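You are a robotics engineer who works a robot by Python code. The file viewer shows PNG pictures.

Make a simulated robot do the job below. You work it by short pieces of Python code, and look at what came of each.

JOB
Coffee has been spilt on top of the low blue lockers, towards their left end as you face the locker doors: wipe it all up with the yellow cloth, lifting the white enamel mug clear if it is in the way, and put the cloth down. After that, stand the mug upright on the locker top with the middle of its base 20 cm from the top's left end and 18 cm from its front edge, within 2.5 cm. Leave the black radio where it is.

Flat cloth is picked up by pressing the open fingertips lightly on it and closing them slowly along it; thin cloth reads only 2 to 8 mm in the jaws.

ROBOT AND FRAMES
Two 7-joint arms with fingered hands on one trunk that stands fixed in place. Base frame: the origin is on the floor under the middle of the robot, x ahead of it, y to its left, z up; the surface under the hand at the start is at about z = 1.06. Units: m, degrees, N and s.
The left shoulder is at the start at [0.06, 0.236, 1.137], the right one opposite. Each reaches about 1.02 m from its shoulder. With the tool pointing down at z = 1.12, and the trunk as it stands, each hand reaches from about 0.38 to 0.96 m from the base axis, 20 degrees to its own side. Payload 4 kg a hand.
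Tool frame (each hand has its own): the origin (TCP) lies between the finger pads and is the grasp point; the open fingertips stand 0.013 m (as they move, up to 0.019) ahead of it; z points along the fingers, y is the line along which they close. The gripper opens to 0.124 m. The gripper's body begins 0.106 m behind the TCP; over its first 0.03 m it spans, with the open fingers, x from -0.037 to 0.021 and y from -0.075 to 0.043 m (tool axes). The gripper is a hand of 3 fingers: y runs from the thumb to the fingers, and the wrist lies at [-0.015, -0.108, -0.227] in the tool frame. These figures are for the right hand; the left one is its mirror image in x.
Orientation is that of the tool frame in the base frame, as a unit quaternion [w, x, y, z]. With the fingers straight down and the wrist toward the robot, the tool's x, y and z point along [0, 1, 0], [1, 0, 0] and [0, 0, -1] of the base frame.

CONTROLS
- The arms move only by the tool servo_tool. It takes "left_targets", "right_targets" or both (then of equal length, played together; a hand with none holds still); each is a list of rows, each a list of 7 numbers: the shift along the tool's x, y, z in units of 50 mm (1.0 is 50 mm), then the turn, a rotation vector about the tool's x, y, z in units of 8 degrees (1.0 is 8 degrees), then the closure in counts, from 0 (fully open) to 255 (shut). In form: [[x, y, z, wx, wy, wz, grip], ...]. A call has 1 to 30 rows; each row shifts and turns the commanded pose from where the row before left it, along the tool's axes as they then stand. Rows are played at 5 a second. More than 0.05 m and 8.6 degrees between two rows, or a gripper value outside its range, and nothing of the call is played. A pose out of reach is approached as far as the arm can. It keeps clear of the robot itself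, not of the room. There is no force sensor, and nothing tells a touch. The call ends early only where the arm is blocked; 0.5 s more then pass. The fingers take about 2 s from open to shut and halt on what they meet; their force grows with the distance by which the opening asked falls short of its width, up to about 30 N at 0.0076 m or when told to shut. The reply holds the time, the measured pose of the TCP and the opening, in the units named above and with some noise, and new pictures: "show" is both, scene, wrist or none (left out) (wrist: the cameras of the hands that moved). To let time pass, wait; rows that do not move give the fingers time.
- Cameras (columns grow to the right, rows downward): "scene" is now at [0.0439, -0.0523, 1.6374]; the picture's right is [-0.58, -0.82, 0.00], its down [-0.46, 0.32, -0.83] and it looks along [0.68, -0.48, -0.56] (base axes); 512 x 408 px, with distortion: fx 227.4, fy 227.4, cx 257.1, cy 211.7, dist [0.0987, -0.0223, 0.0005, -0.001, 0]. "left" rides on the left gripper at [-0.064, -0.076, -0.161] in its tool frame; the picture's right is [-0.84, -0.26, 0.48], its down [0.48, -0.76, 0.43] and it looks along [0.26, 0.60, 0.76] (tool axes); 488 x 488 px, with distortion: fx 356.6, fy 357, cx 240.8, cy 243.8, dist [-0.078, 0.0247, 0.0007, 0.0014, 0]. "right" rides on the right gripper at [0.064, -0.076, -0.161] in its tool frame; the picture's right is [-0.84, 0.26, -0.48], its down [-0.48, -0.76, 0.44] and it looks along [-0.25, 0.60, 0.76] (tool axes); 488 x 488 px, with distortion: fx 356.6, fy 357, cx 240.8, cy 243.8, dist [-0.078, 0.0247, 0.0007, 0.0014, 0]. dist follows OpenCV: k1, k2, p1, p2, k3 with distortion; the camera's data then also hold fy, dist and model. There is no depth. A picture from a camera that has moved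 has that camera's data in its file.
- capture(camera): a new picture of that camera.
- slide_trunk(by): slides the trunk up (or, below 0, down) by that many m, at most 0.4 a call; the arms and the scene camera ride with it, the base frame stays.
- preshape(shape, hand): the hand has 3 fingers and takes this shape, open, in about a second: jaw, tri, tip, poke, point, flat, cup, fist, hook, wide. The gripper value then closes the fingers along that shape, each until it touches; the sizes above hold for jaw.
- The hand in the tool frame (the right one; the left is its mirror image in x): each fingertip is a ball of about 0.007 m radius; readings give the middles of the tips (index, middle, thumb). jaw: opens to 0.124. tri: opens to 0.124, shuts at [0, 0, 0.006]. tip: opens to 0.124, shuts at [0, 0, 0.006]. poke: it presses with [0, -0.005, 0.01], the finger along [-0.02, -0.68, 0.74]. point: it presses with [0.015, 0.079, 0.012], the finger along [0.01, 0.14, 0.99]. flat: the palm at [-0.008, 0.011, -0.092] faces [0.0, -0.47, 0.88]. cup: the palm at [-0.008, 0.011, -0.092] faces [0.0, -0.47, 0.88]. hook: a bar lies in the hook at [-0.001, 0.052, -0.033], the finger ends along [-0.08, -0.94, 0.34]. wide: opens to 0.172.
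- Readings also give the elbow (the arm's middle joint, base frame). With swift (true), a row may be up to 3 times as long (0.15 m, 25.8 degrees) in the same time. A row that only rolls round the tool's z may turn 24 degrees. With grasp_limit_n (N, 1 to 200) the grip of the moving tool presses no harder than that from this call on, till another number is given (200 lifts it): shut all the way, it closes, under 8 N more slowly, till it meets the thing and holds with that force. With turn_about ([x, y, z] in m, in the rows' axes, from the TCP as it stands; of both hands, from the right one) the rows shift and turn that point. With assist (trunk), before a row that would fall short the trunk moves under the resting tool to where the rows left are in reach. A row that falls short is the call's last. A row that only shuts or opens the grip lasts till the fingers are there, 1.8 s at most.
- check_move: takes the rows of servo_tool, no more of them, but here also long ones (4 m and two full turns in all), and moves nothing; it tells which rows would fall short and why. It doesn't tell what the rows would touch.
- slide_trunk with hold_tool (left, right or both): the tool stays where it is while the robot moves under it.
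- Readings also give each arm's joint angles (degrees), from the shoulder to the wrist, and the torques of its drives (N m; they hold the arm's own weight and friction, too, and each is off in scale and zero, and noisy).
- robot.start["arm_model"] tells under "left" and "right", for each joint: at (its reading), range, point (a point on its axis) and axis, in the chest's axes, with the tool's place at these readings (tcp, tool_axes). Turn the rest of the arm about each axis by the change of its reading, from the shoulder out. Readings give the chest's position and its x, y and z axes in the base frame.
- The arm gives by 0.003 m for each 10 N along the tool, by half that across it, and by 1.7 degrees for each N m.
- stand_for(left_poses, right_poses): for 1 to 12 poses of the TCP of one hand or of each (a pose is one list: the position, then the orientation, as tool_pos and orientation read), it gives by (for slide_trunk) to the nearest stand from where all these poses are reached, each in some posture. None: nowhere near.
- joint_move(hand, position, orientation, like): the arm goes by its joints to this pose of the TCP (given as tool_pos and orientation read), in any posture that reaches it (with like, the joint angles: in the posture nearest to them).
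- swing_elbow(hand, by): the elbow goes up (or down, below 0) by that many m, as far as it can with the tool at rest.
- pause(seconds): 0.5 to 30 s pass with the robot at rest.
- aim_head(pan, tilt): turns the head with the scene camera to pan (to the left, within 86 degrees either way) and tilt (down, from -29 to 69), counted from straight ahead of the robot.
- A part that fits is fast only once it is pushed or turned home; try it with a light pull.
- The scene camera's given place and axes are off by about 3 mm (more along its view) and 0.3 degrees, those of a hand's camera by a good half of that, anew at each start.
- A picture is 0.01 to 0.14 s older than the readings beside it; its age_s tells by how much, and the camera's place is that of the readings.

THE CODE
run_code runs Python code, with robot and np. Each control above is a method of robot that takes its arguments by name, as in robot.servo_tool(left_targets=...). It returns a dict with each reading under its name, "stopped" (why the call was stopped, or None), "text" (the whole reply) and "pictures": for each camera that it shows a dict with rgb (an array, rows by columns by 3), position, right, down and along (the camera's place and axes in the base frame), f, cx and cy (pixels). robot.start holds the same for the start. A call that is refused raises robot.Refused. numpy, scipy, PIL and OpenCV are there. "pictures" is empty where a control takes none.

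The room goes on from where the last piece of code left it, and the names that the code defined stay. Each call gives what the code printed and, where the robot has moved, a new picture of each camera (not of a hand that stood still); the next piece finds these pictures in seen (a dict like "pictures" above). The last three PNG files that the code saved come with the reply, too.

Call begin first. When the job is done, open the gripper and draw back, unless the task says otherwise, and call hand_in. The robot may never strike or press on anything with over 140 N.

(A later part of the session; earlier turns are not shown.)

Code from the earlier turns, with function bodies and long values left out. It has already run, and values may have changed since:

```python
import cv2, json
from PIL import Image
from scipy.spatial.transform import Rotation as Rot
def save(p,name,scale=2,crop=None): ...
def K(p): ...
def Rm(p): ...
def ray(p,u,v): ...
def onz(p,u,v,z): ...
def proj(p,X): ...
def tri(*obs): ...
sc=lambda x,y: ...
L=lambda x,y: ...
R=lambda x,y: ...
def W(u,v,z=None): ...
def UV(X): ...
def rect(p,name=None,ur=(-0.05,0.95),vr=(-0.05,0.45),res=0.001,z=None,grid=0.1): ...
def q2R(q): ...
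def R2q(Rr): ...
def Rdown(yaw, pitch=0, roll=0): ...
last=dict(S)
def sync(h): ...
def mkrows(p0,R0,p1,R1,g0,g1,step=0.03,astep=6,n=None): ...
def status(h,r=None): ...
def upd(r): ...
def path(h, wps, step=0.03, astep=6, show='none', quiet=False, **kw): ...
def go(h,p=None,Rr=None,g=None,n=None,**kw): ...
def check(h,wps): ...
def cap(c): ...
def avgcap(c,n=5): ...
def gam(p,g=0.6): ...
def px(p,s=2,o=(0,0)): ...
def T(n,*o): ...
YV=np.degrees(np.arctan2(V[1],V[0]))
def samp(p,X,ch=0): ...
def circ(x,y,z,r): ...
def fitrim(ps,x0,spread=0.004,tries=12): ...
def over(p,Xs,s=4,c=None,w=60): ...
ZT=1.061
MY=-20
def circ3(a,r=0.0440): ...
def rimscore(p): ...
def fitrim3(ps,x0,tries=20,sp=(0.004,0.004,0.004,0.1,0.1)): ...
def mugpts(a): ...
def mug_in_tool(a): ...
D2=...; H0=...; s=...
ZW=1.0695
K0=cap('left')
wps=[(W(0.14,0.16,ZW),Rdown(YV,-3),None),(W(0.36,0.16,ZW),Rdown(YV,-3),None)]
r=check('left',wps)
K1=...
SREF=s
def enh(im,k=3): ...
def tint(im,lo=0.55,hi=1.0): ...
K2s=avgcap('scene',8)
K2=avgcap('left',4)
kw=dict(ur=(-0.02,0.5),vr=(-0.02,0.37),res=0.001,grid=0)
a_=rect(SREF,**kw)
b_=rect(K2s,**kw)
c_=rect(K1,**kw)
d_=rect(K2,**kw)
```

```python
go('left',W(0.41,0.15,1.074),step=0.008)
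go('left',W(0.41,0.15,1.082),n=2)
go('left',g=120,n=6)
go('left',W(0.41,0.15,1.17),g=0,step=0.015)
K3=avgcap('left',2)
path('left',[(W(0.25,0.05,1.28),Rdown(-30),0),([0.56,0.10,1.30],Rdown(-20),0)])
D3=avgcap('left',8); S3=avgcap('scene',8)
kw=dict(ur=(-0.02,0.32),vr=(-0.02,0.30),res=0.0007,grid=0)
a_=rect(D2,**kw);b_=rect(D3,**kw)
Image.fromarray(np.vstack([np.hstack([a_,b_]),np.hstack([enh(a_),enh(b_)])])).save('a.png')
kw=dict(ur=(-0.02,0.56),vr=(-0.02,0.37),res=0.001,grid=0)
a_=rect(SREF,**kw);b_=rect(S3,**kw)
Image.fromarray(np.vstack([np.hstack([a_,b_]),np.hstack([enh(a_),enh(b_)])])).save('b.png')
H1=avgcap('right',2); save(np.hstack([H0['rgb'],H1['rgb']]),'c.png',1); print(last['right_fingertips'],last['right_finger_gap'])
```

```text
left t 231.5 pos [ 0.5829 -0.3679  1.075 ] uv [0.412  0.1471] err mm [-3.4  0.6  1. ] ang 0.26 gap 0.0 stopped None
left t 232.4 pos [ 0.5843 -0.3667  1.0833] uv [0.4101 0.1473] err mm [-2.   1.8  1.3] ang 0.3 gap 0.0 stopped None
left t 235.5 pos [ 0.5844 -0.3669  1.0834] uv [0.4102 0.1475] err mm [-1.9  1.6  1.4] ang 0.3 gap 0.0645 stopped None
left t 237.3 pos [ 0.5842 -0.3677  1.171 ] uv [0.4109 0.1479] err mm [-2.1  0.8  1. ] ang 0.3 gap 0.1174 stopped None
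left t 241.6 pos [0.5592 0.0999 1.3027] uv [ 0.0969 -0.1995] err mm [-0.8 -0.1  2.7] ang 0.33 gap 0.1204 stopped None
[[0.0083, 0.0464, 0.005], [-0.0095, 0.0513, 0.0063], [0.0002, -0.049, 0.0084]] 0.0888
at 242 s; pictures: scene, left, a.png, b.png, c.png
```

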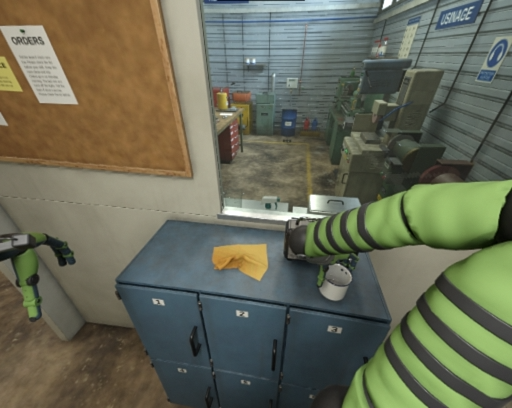

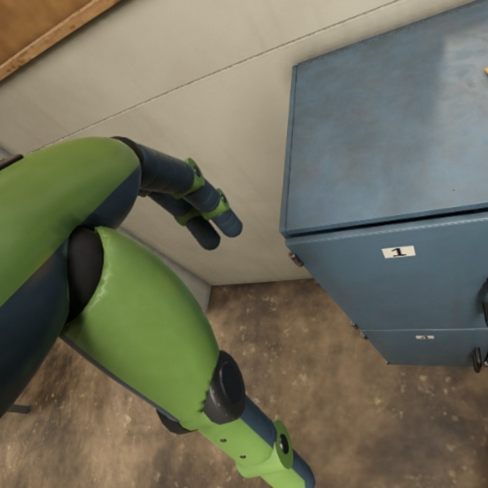

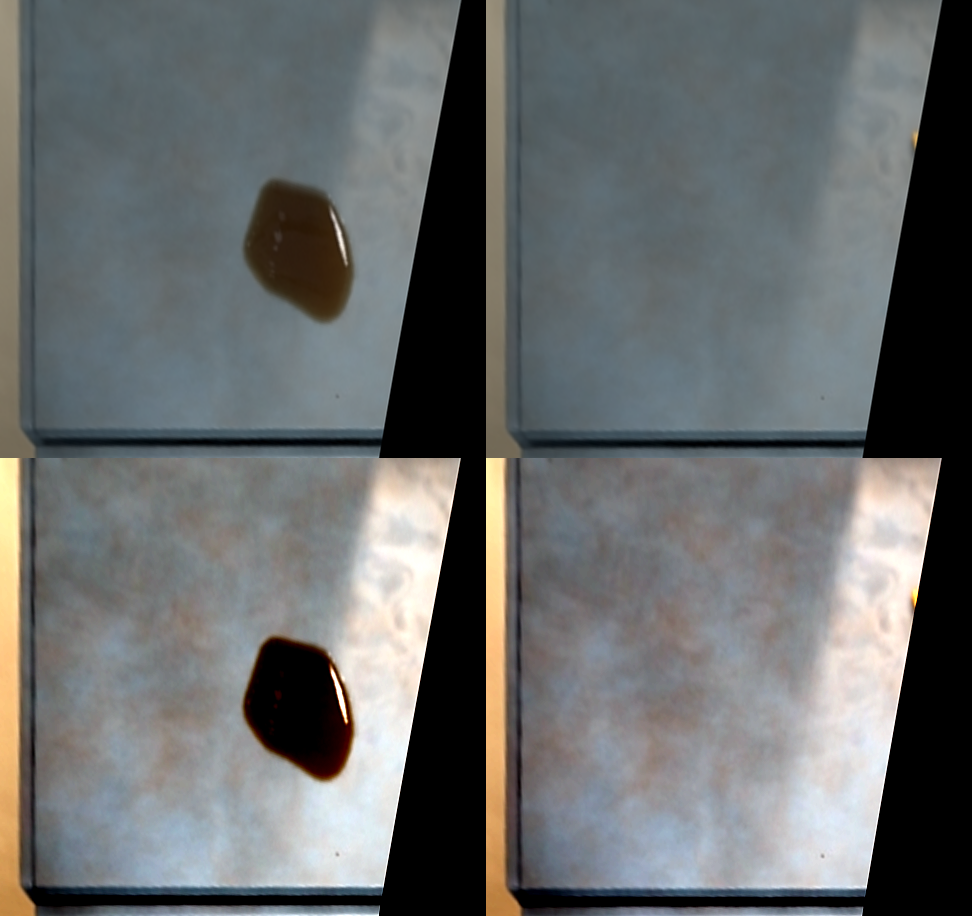

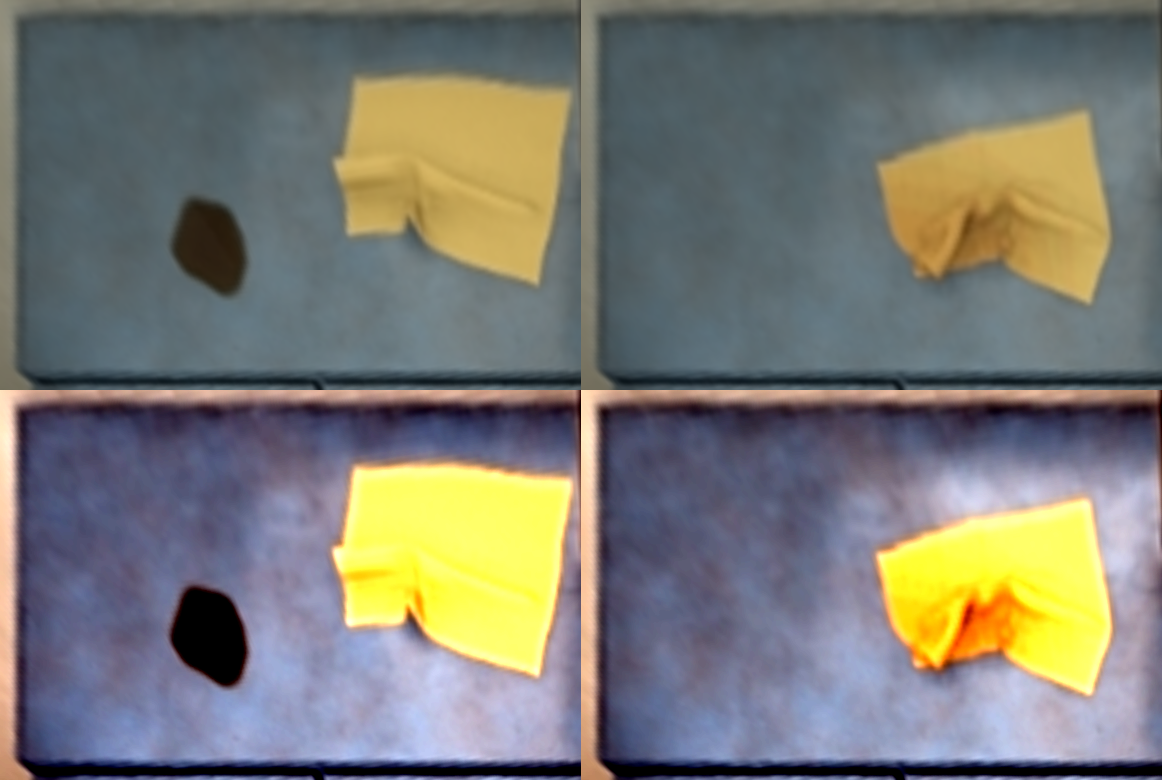

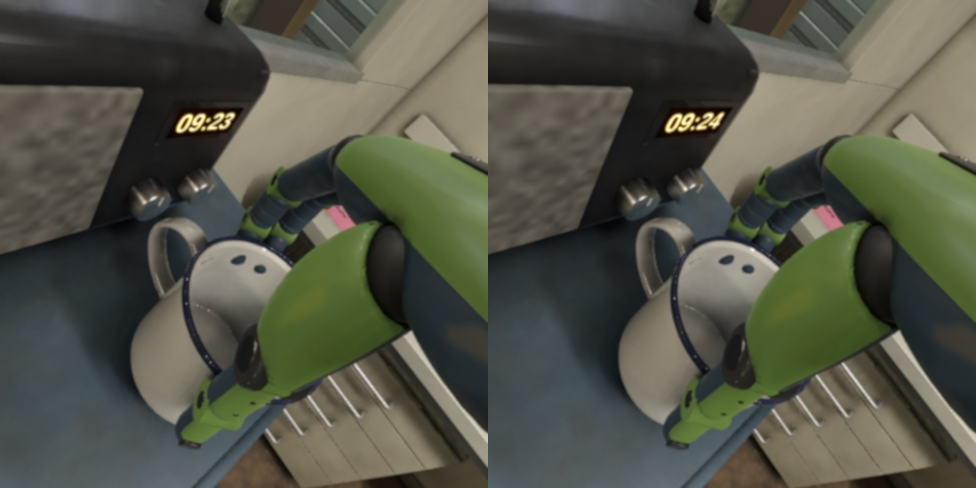

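```python
kw=dict(ur=(0.0,0.26),vr=(0.0,0.34),res=0.0007,grid=0)
a_=rect(D2,**kw);b_=rect(D3,**kw)
mask=np.ones(a_.shape[:2],np.uint8); mask[200:400,190:350]=0
wm=np.eye(2,3,dtype=np.float32)
ga=lambda im:(lambda g:g-cv2.GaussianBlur(g,(0,0),15))(cv2.GaussianBlur(im.astype(np.float32).mean(2),(0,0),1.5))
try:
    cc,wm=cv2.findTransformECC(ga(b_),ga(a_),wm,cv2.MOTION_AFFINE,(3,100,1e-5),mask,5); print(cc,wm)
except Exception as e: print(e)
aw=cv2.warpAffine(a_,wm,a_.shape[1::-1],flags=cv2.INTER_LINEAR+cv2.WARP_INVERSE_MAP,borderMode=cv2.BORDER_REPLICATE)
ra=cv2.GaussianBlur(b_.astype(np.float32),(0,0),2)/np.maximum(cv2.GaussianBlur(aw.astype(np.float32),(0,0),2),1)
ra/=np.median(ra.reshape(-1,3),0)
save(np.clip((ra-1)*1500+128,0,255).astype(np.uint8),'a.png',2)
path('left',[(W(0.12,-0.02,1.22),Rdown(-45),0),(W(0.10,0.09,1.14),Rdown(-45),0)])
M1=avgcap('left',6); save(M1,'b.png',2)
im=rect(M1,ur=(0.03,0.34),vr=(0.0,0.3),res=0.0005,grid=0)
md=np.median(im[200:500,250:500].reshape(-1,3),0)
Image.fromarray(np.hstack([im,np.clip((im-md)*4+128,0,255).astype(np.uint8)])).save('c.png')
```

```text
0.9737960017651731 [[  1.003   -0.0015   0.3208]
 [  0.0368   1.0283 -13.0519]]
left t 244.5 pos [ 0.7573 -0.1062  1.1388] uv [0.1034 0.0863] err mm [-5.   0.2 -1.2] ang 0.21 gap 0.1204 stopped None
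at 245 s; pictures: scene, left, a.png, b.png, c.png
```

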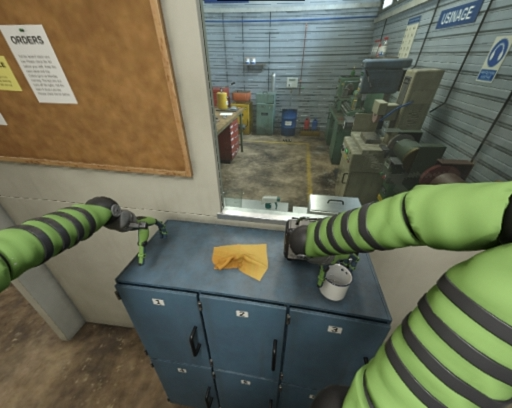

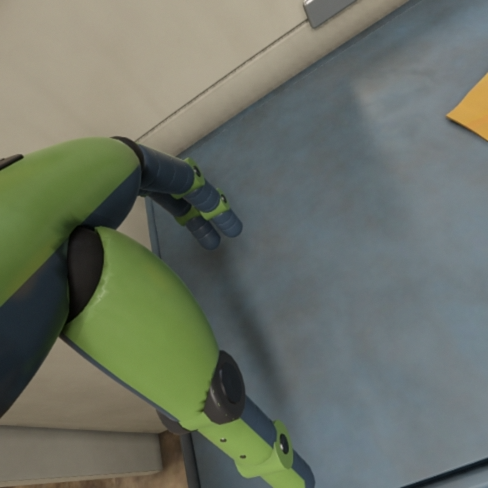

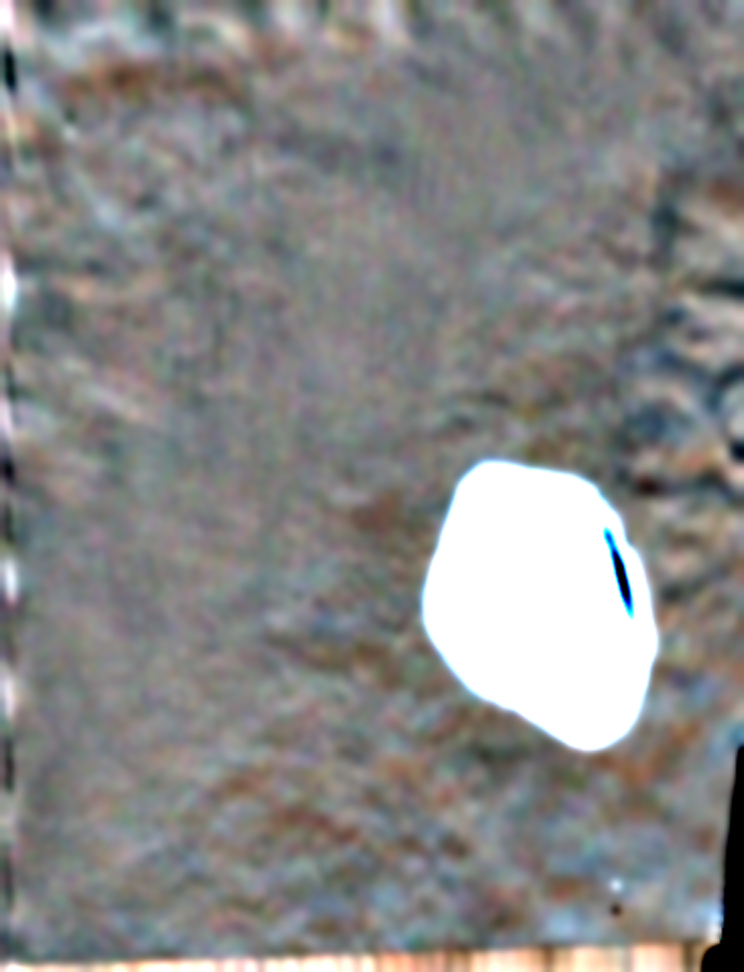

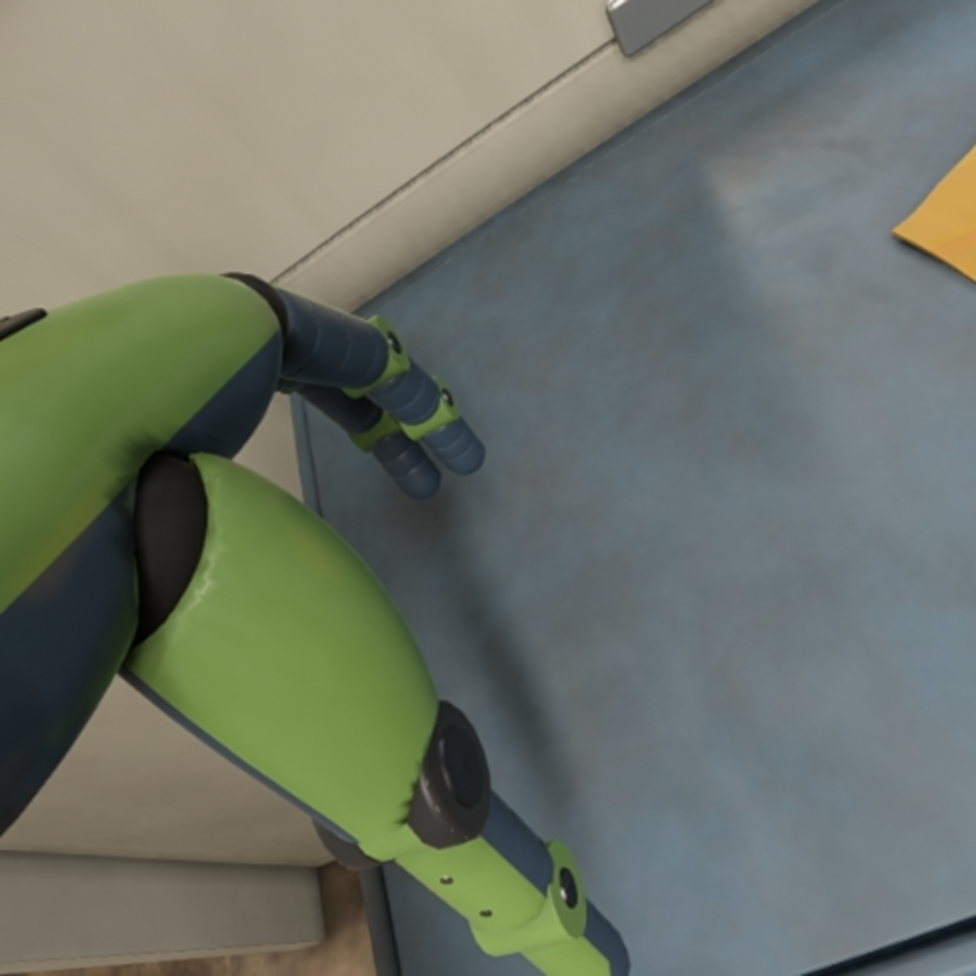

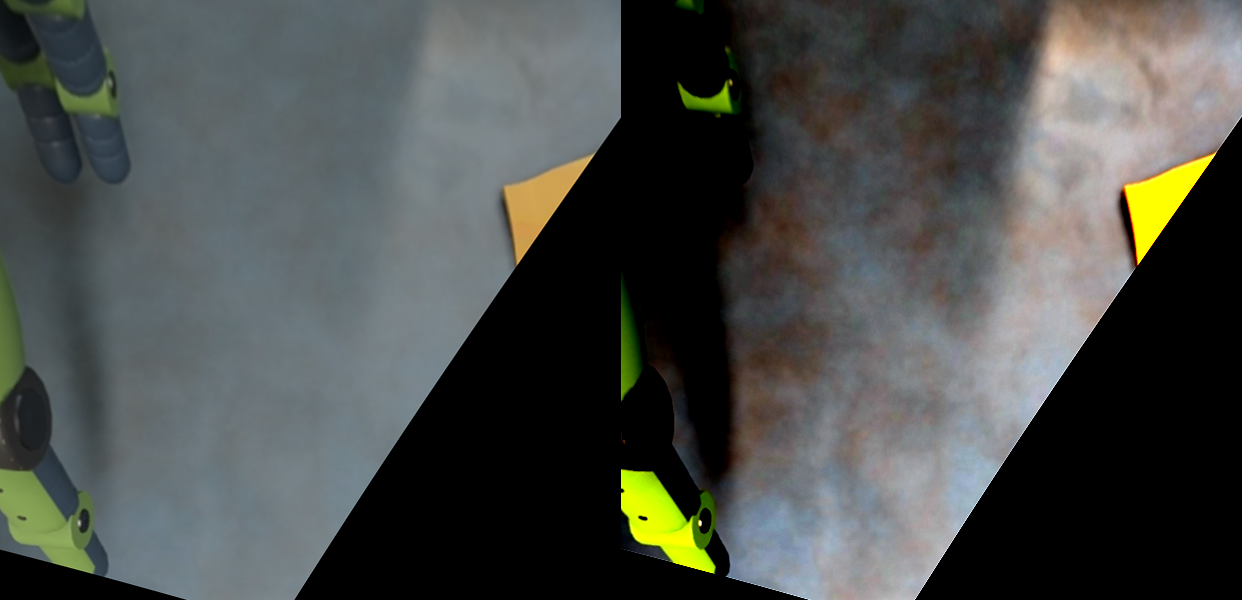

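```python
PU,PV=0.44,0.168
path('left',[(W(0.2,0.1,1.17),Rdown(YV,-2),50),(W(PU,PV,1.14),None,50)])
J1=avgcap('left',2); rect(J1,'a.png',ur=(0.25,0.6),vr=(0.03,0.36),res=0.0005,grid=0.05)
go('left',W(PU,PV,1.085),step=0.012)
print(last['left_joint torques'])
go('left',W(PU,PV,1.068),n=6)
print(last['left_joint torques'])
go('left',W(PU,PV,1.068),Rdown(YV,-3),g=160,n=14)
print(last['left_joint torques'])
go('left',g=255,n=14)
go('left',n=3)
print(last['left_joint torques'],last['left_fingertips'])
save(cap('left'),'b.png',2)
```

```text
left t 247.7 pos [ 0.5746 -0.4035  1.143 ] uv [0.4431 0.1664] err mm [-3.3 -1.   3. ] ang 0.26 gap 0.0984 stopped None
left t 249.2 pos [ 0.5758 -0.4034  1.0872] uv [0.4422 0.1671] err mm [-2.1 -0.9  2.2] ang 0.16 gap 0.0984 stopped None
[-6.99, -36.19, 2.16, -6.09, -0.16, -0.57, 0.16]
left t 250.7 pos [ 0.5768 -0.4032  1.0739] uv [0.4413 0.1677] err mm [-1.1 -0.7  5.9] ang 0.58 gap 0.0975 stopped None
[-5.76, -29.48, 1.11, -4.1, -0.13, 0.17, 0.05]
left t 254.0 pos [ 0.5762 -0.4039  1.0741] uv [0.4422 0.1678] err mm [-1.7 -1.4  6.1] ang 0.84 gap 0.0487 stopped None
[-5.98, -30.92, 1.32, -4.37, -0.16, -0.1, 0.06]
left t 259.9 pos [ 0.5754 -0.4032  1.0754] uv [0.4423 0.1667] err mm [-2.5 -0.7  7.4] ang 0.59 gap 0.0 stopped None
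left t 261.0 pos [ 0.577  -0.4038  1.0764] uv [0.4416 0.1683] err mm [-0.9 -1.3  8.4] ang 0.48 gap 0.0 stopped None
[-6.34, -27.18, 2.06, -3.86, 0.2, -0.1, 0.11] [[-0.0086, -0.0022, 0.0023], [0.0068, 0.0116, 0.0074], [0.0061, -0.0031, 0.0065]]
at 261 s; pictures: scene, left, a.png, b.png
```

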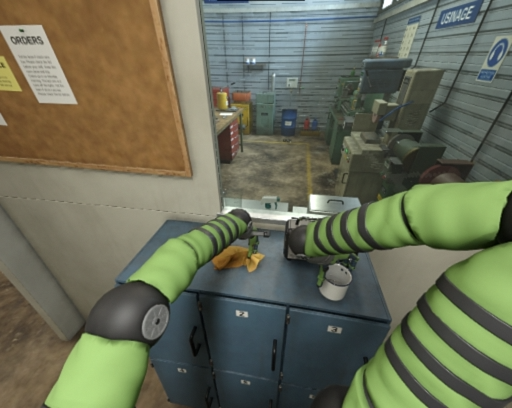

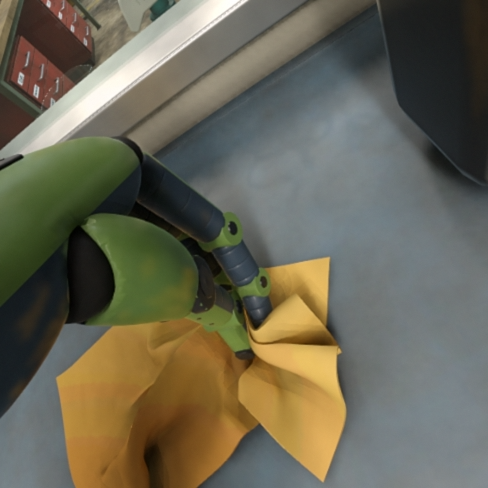

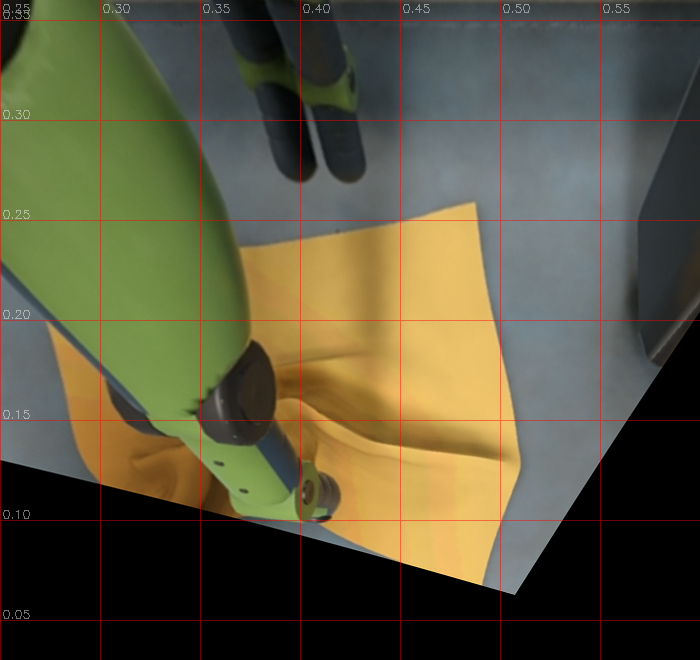

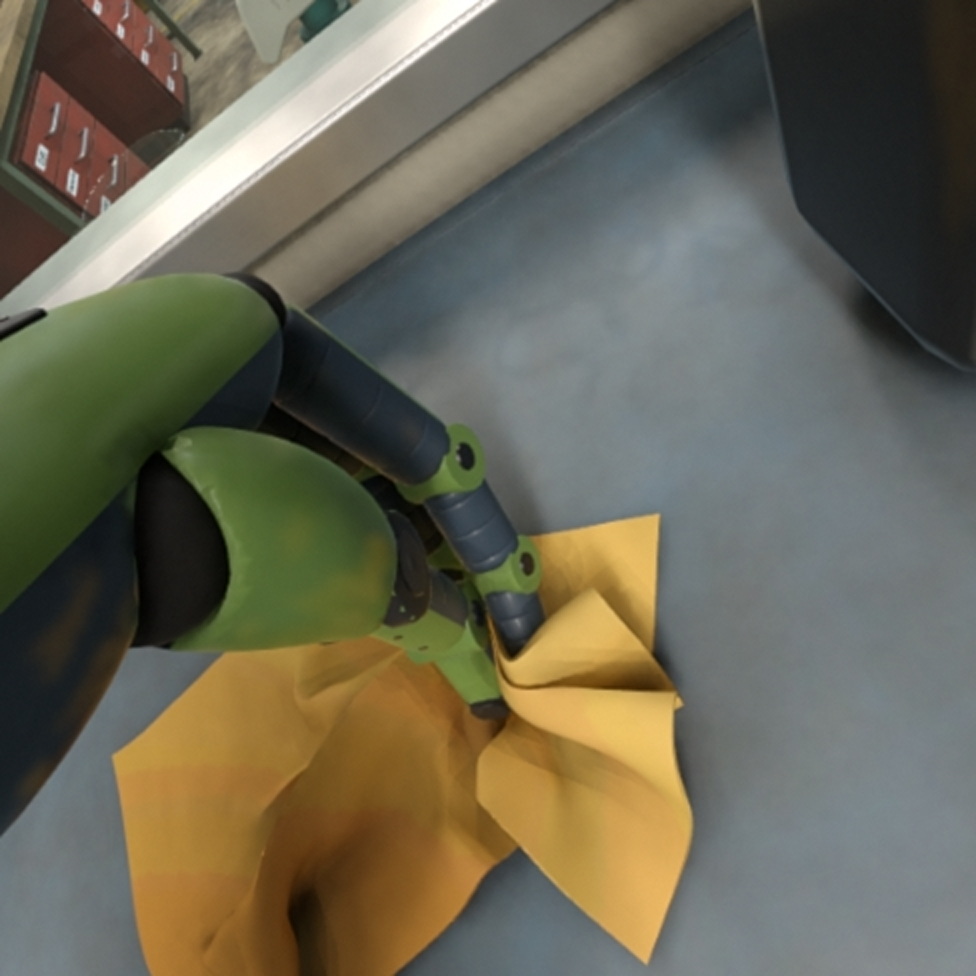

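```python
ZW=1.070
Rw=Rdown(YV,-1)
wps=[(W(0.30,0.178,ZW),Rw,None),(W(0.15,0.178,ZW),Rw,None),(W(0.135,0.156,ZW),Rw,None),(W(0.26,0.156,ZW),Rw,None)]
wps2=[(W(0.26,0.134,ZW),Rw,None),(W(0.125,0.134,ZW),Rw,None),(W(0.125,0.112,ZW),Rw,None),(W(0.26,0.112,ZW),Rw,None),
      (W(0.26,0.09,ZW),Rw,None),(W(0.13,0.09,ZW),Rw,None),(W(0.14,0.07,ZW),Rw,None),(W(0.27,0.07,ZW),Rw,None)]
r=check('left',wps+wps2)
if 'every row is in reach' in r['text']:
    path('left',wps,step=0.008); print(last['left_joint torques'],last['left_fingertips'])
    save(cap('left'),'a.png',1.5)
    if not last['stopped']:
        path('left',wps2,step=0.008); print(last['left_joint torques'],last['left_fingertips'])
        save(cap('left'),'b.png',1.5)
```

```text
every row is in reach
left fingertips at the last pose, as now bent (base frame): [[0.619, -0.218, 1.069], [0.639, -0.217, 1.064], [0.629, -0.206, 1.065]]
left t 273.7 pos [ 0.6971 -0.2652  1.0758] uv [0.2586 0.1557] err mm [0.8 1.2 5.8] ang 0.38 gap 0.0 stopped None
[-8.52, -23.68, 2.93, -2.71, 0.38, 0.24, 0.22] [[-0.008, -0.002, 0.0023], [0.0067, 0.0118, 0.0084], [0.0078, -0.0023, 0.0063]]
left t 291.7 pos [ 0.6273 -0.2127  1.076 ] uv [0.2706 0.0692] err mm [-1.   0.1  6. ] ang 0.38 gap 0.0 stopped None
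[-7.67, -21.44, 2.92, -3.37, 0.28, 0.1, 0.23] [[-0.008, -0.002, 0.0023], [0.0067, 0.0118, 0.0084], [0.0078, -0.0023, 0.0063]]
at 292 s; pictures: scene, left, a.png, b.png
```

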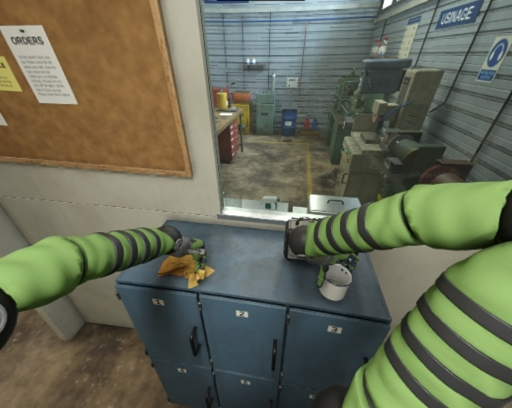

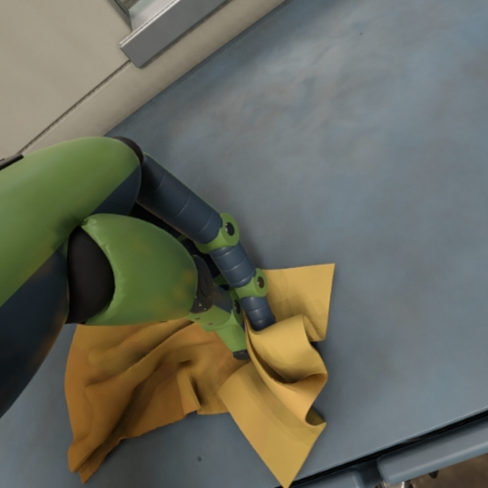

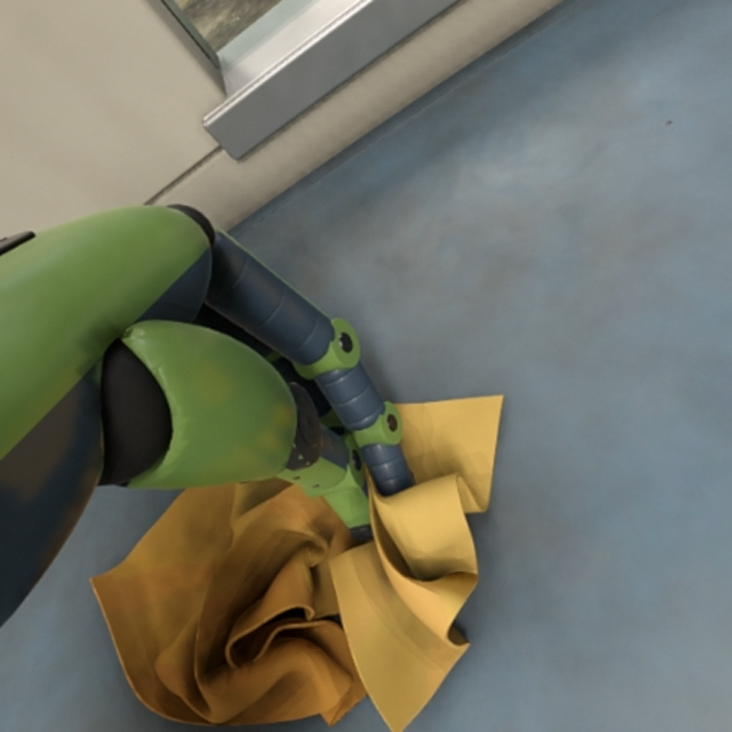

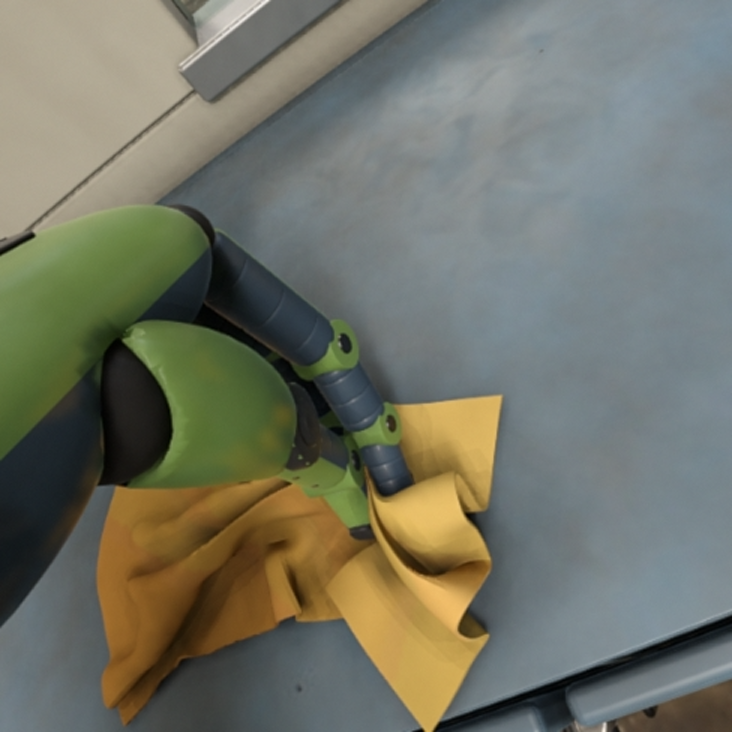

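```python
go('right',W(0.745,0.055,1.145),step=0.01)
wps=[(W(0.31,0.12,1.074),Rw,None),(W(0.36,0.18,1.076),Rw,None),(W(0.483,0.185,1.076),Rw,None)]
r=check('left',wps+[(W(0.47,0.17,1.15),Rw)])
if 'every row is in reach' in r['text']:
    path('left',wps,step=0.01)
    save(cap('left'),'a.png',1.5)
    go('left',W(0.483,0.185,1.081),n=2)
    go('left',g=110,n=8)
    go('left',W(0.478,0.18,1.115),g=60,step=0.008)
    go('left',W(0.44,0.16,1.17),g=0,step=0.015)
    save(cap('left'),'b.png',1.5)
```

```text
right t 293.3 pos [ 0.285  -0.541   1.1433] uv [0.7448 0.0579] err mm [ 2.2 -1.9 -1.7] ang 0.25 gap 0.0888 stopped None
every row is in reach
left fingertips at the last pose, as now bent (base frame): [[0.55, -0.43, 1.15], [0.57, -0.429, 1.143], [0.56, -0.419, 1.146]]
left t 299.4 pos [ 0.559  -0.4458  1.0809] uv [0.4841 0.1851] err mm [-0.7 -0.8  4.9] ang 0.13 gap 0.0 stopped None
left t 300.2 pos [ 0.5585 -0.4446  1.0817] uv [0.4836 0.1839] err mm [-1.2  0.4  0.7] ang 0.32 gap 0.0 stopped None
left t 305.0 pos [ 0.5587 -0.4446  1.082 ] uv [0.4834 0.1841] err mm [-1.   0.4  1. ] ang 0.32 gap 0.0689 stopped None
left t 306.5 pos [ 0.5576 -0.4379  1.1177] uv [0.4795 0.1785] err mm [-2.1 -0.   2.7] ang 0.32 gap 0.0936 stopped None
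left t 308.0 pos [ 0.5721 -0.3979  1.1719] uv [0.4409 0.1606] err mm [-0.2 -1.1  1.9] ang 0.32 gap 0.1174 stopped None
at 308 s; pictures: scene, right, left, a.png, b.png
```

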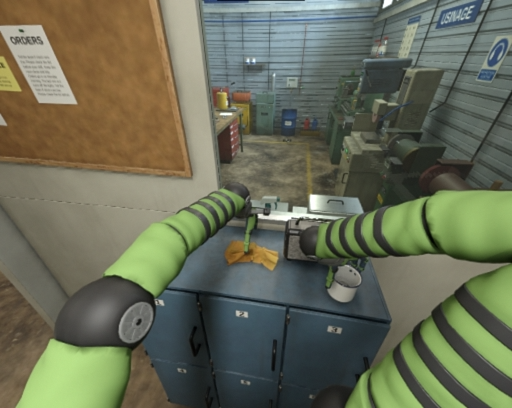

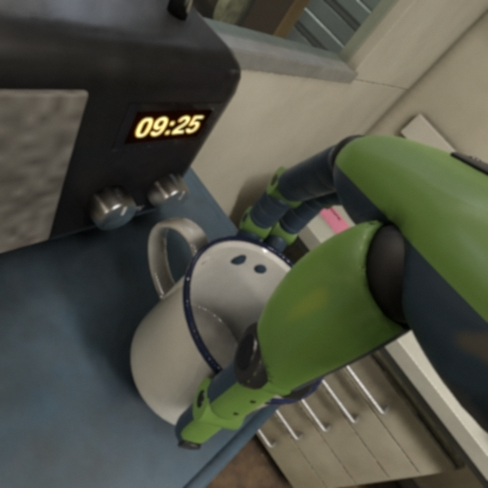

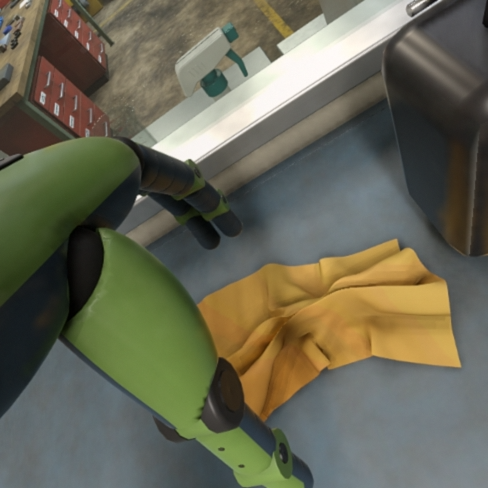

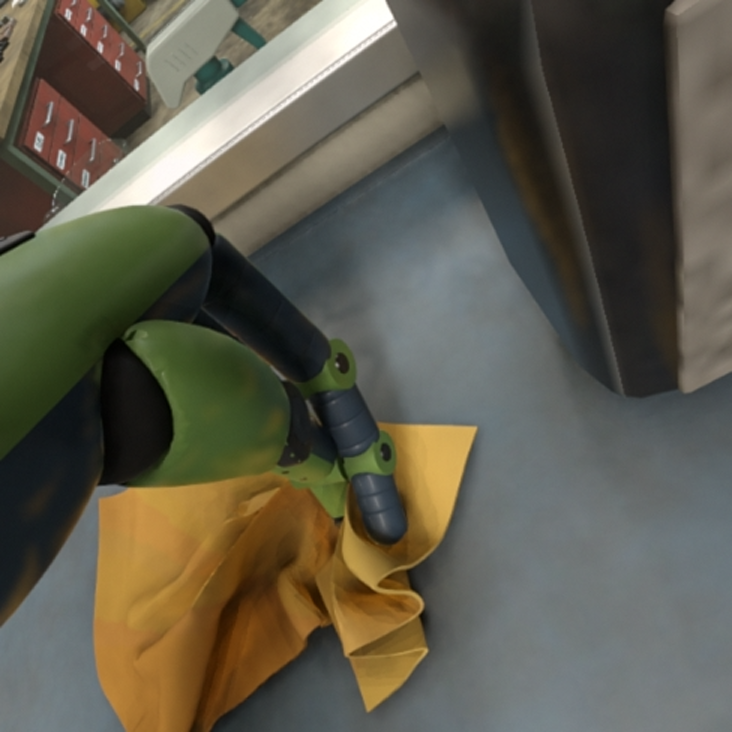

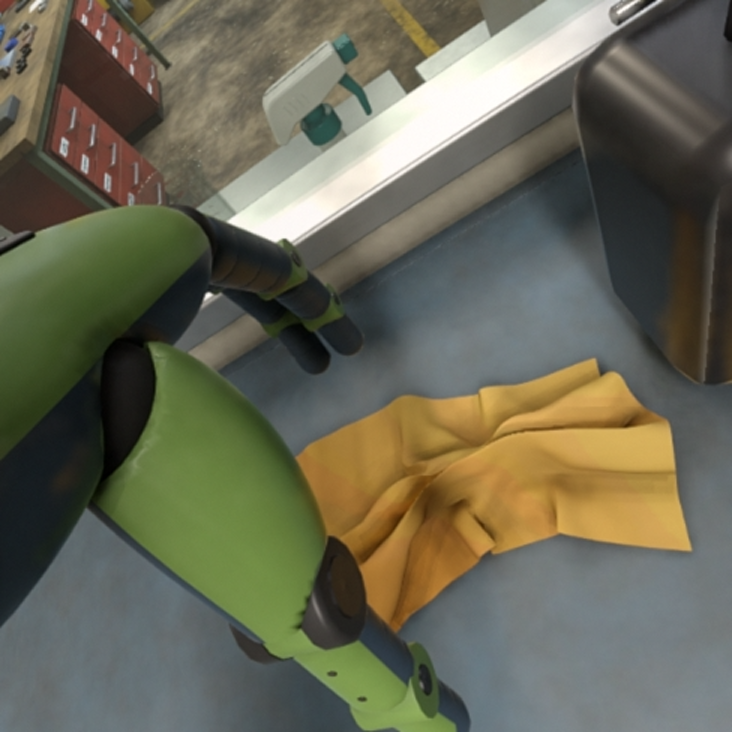

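```python
path('left',[(W(0.25,0.08,1.2),Rdown(-45),0),(W(0.10,0.06,1.19),Rdown(-45),0)])
N1=avgcap('left',5); save(N1,'a.png',2)
path('left',[(W(-0.05,0.0,1.20),Rdown(-45),0)])
N2=avgcap('left',5); save(N2,'b.png',2)
path('left',[(W(0.0,-0.12,1.22),Rdown(-35),0)])
N3=avgcap('left',5)
kw=dict(ur=(-0.03,0.32),vr=(-0.03,0.38),res=0.0007,grid=0.05)
Image.fromarray(np.hstack([rect(N1,**kw),rect(N2,**kw),rect(N3,**kw)])).save('c.png')
```

```text
left t 313.1 pos [ 0.7377 -0.0863  1.1901] uv [0.1031 0.0584] err mm [-3.3 -1.1  0.1] ang 0.16 gap 0.1174 stopped None
left t 315.5 pos [0.8036 0.0633 1.2024] uv [-0.0494 -0.0003] err mm [-0.7 -0.2  2.4] ang 0.16 gap 0.1174 stopped None
left t 317.7 pos [0.684  0.1133 1.2202] uv [-0.0006 -0.1204] err mm [0.1 0.7 0.2] ang 0.18 gap 0.1174 stopped None
at 318 s; pictures: scene, left, a.png, b.png, c.png
```

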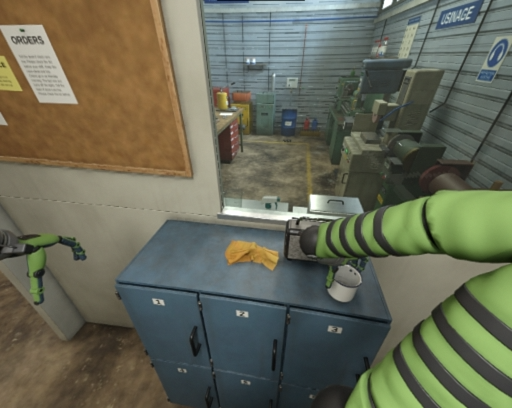

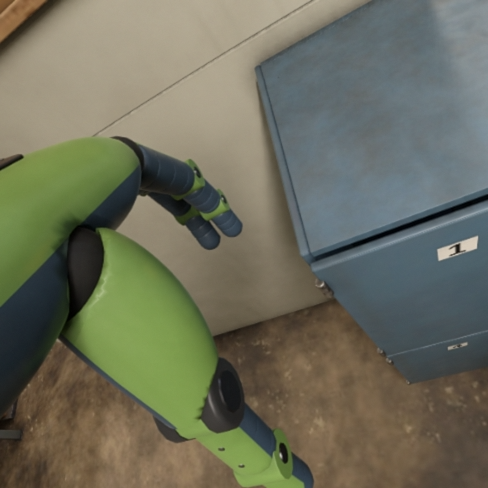

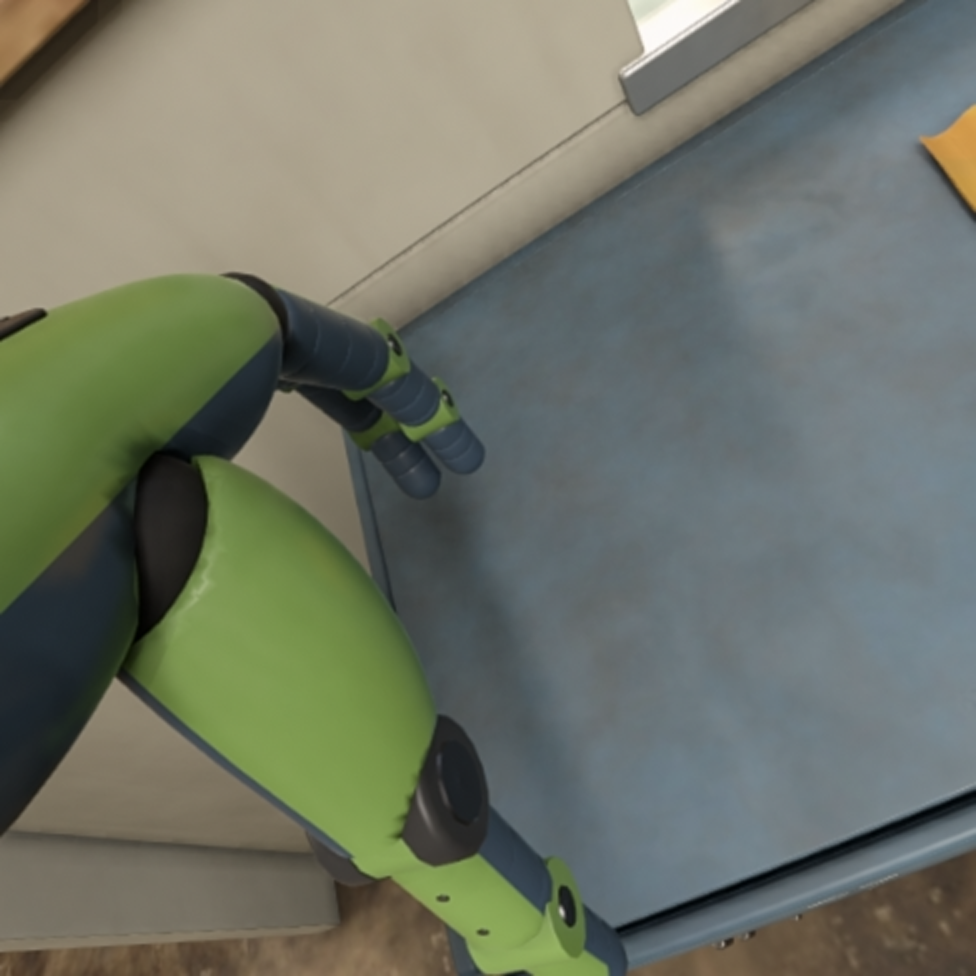

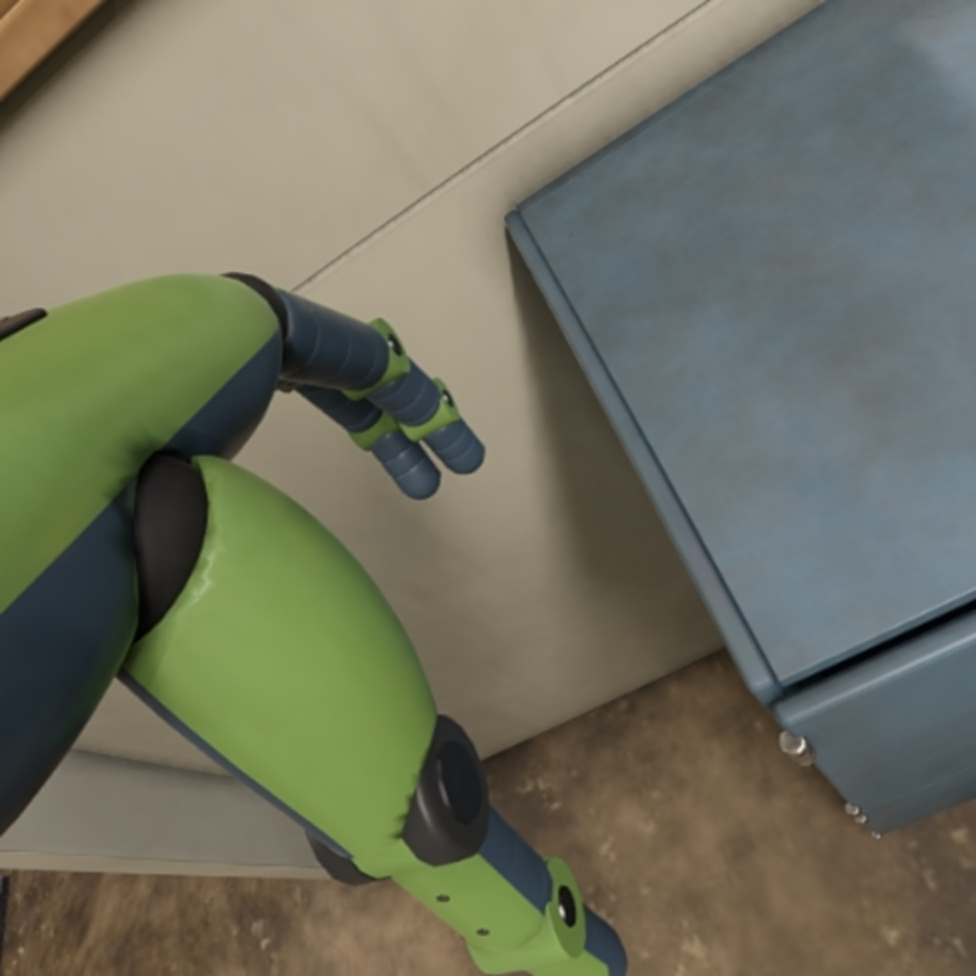

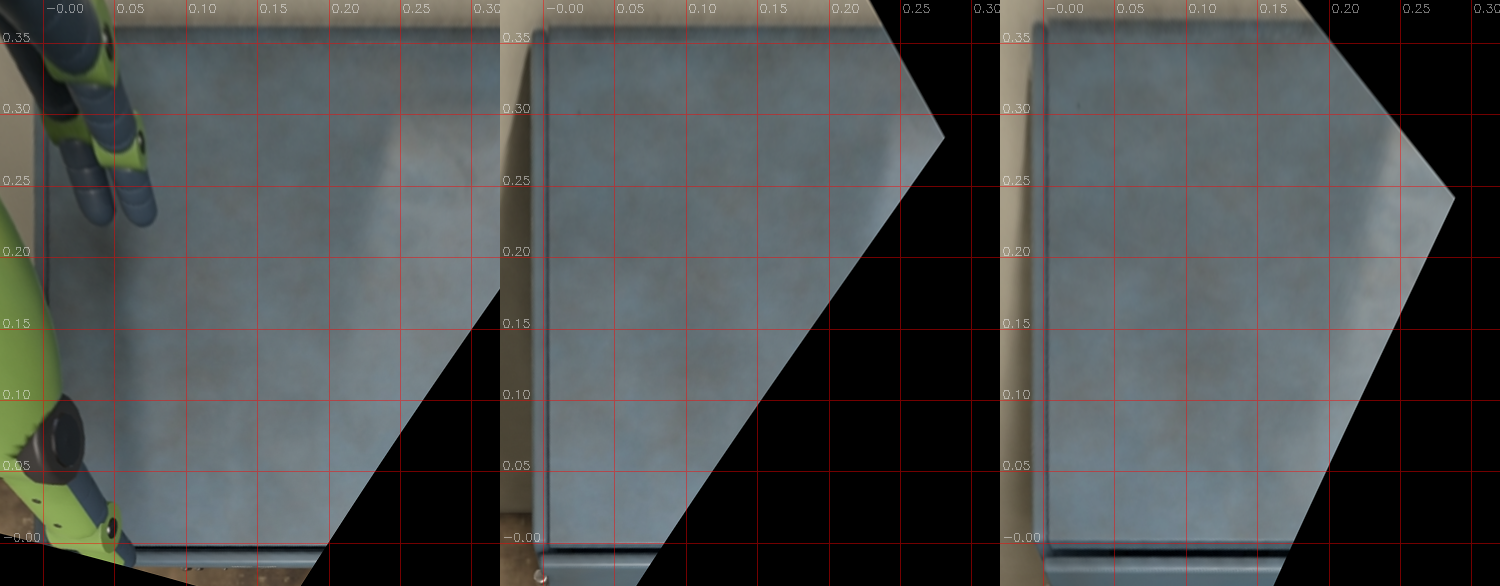

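```python
go('left',[0.56,0.10,1.30],Rdown(-28))
TG=W(0.195,0.178,1.0605)
bt=np.array([-0.003,-0.0055,0.061])
Rp=Rdown(MY,9.5)
tcp=TG-Rp@bt; print(TG,tcp)
wps=[(W(0.745,0.055,1.20),Rdown(-100,9),None),(W(0.42,0.08,1.20),Rdown(-55,9),None),(tcp+[0,0,0.07],Rp,None),(tcp+[0,0,0.022],Rp,None)]
r=check('right',wps+[(tcp,Rp)])
if 'every row is in reach' in r['text']:
    path('right',wps,step=0.018,astep=3)
    G=avgcap('right',3);Gl=avgcap('left',3)
    a,fv=fitrim3((G,Gl),[TG[0],TG[1],1.164,0,0],tries=12)
    X,b,n=mugpts(a); print(a,round(fv,3),'tilt',np.degrees(np.arccos(n[2])).round(1),'base',b,UV(b),mug_in_tool(a),last['right_fingertips'],last['right_finger_gap'])
    Image.fromarray(np.hstack([over(G,X,s=2,w=140),over(Gl,X,s=4,w=70)])).save('a.png')
```

```text
left t 321.5 pos [0.5587 0.0996 1.3003] uv [ 0.0975 -0.1996] err mm [-1.3 -0.4  0.3] ang 0.23 gap 0.1174 stopped None
[ 0.7578 -0.2358  1.0605] [ 0.7544 -0.2314  1.1216]
every row is in reach
right fingertips at the last pose, as now bent (base frame): [[0.802, -0.238, 1.124], [0.8, -0.256, 1.124], [0.71, -0.214, 1.105]]
right t 331.1 pos [ 0.7542 -0.23    1.1442] uv [0.1934 0.1714] err mm [-0.2  1.4  0.6] ang 0.29 gap 0.0888 stopped None
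[ 0.7581 -0.2399  1.1627 -0.0182 -0.0483] -0.574 tilt 3.0 base [ 0.7596 -0.2361  1.0828] [0.1939 0.1795] (array([-0.0041, -0.0031,  0.0617]), array([-0.0485,  0.1645, -0.9852])) [[0.0083, 0.0464, 0.005], [-0.0095, 0.0513, 0.0063], [-0.0005, -0.049, 0.0075]] 0.0888
at 331 s; pictures: scene, right, left, a.png
```

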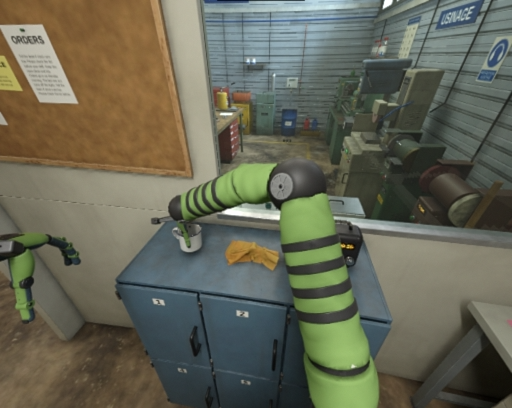

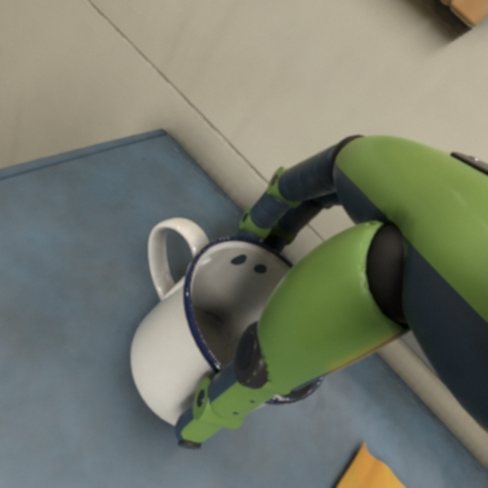

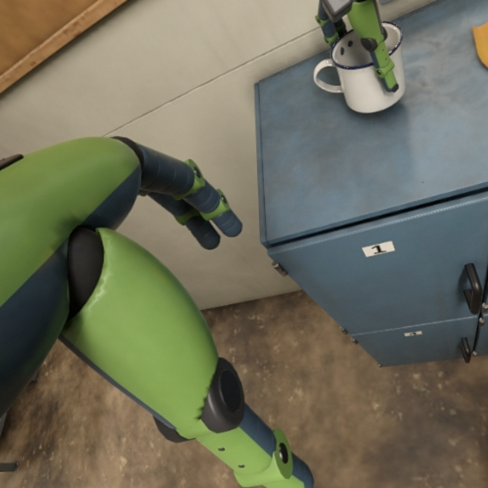

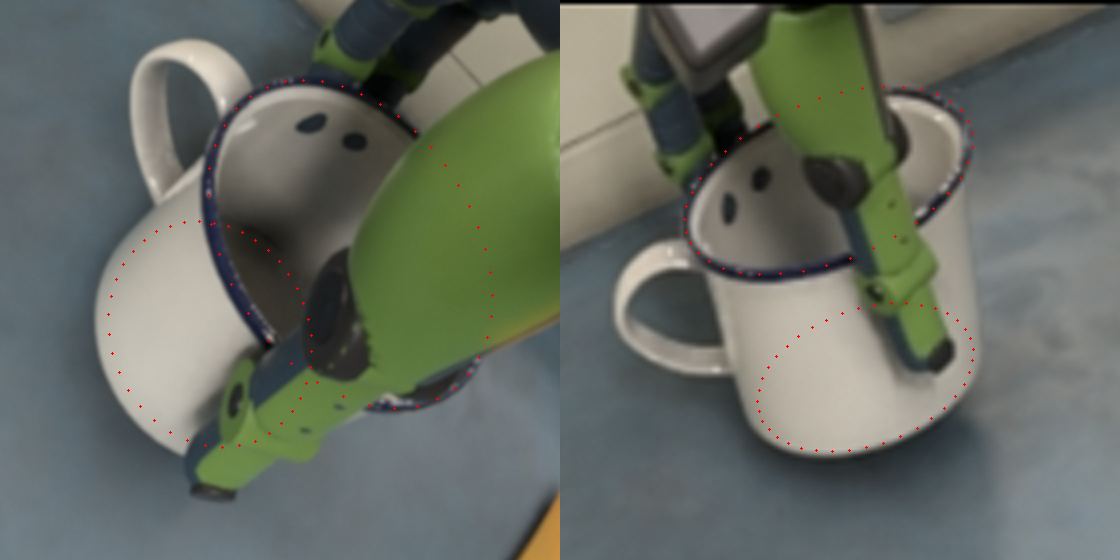

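```python
bt,nt=mug_in_tool(a)
nw=Rp@nt; Rfix=Rot.from_rotvec(np.cross(nw,[0,0,1])).as_matrix(); Rp2=Rfix@Rp
tcp=TG-Rp2@bt; print(tcp)
go('right',tcp+[0,0,0.012],Rp2,n=5)
print(last['right_joint torques'])
for dz in (0.006,0.003,0.001,-0.001,-0.003):
    r=go('right',tcp+[0,0,dz],n=2,quiet=True)
    print(dz,r['right_tool_pos'],r['right_joint torques'],r['right_finger_gap'])
    if dz==0.006: t0=np.array(r['right_joint torques'])
    elif r['right_joint torques'][1]-t0[1]>2.5: break
Gl=avgcap('left',3); save(Gl,'a.png',5,(300,0,440,140))
```

```text
[ 0.7535 -0.2268  1.1216]
right t 334.6 pos [ 0.7539 -0.2256  1.1336] uv [0.1905 0.1681] err mm [ 0.4  1.2 -0. ] ang 0.49 gap 0.0888 stopped None
[-6.97, -22.05, 3.84, -7.28, -0.68, 0.1, 0.08]
0.006 [0.7538, -0.2246, 1.1293] [-6.36, -22.43, 3.87, -7.48, -0.69, -0.09, 0.1] 0.0888
0.003 [0.7545, -0.2254, 1.1256] [-6.53, -22.05, 4.04, -7.05, -0.66, -0.09, 0.07] 0.0888
0.001 [0.7546, -0.2244, 1.1216] [-6.95, -21.73, 3.7, -7.24, -0.65, 0.03, 0.08] 0.0888
-0.001 [0.755, -0.2258, 1.1204] [-6.18, -20.46, 3.03, -6.45, -0.43, 0.19, 0.04] 0.089
-0.003 [0.7547, -0.2259, 1.1199] [-4.86, -19.85, 2.58, -5.29, -0.2, 0.24, -0.02] 0.089
at 339 s; pictures: scene, right, a.png
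```

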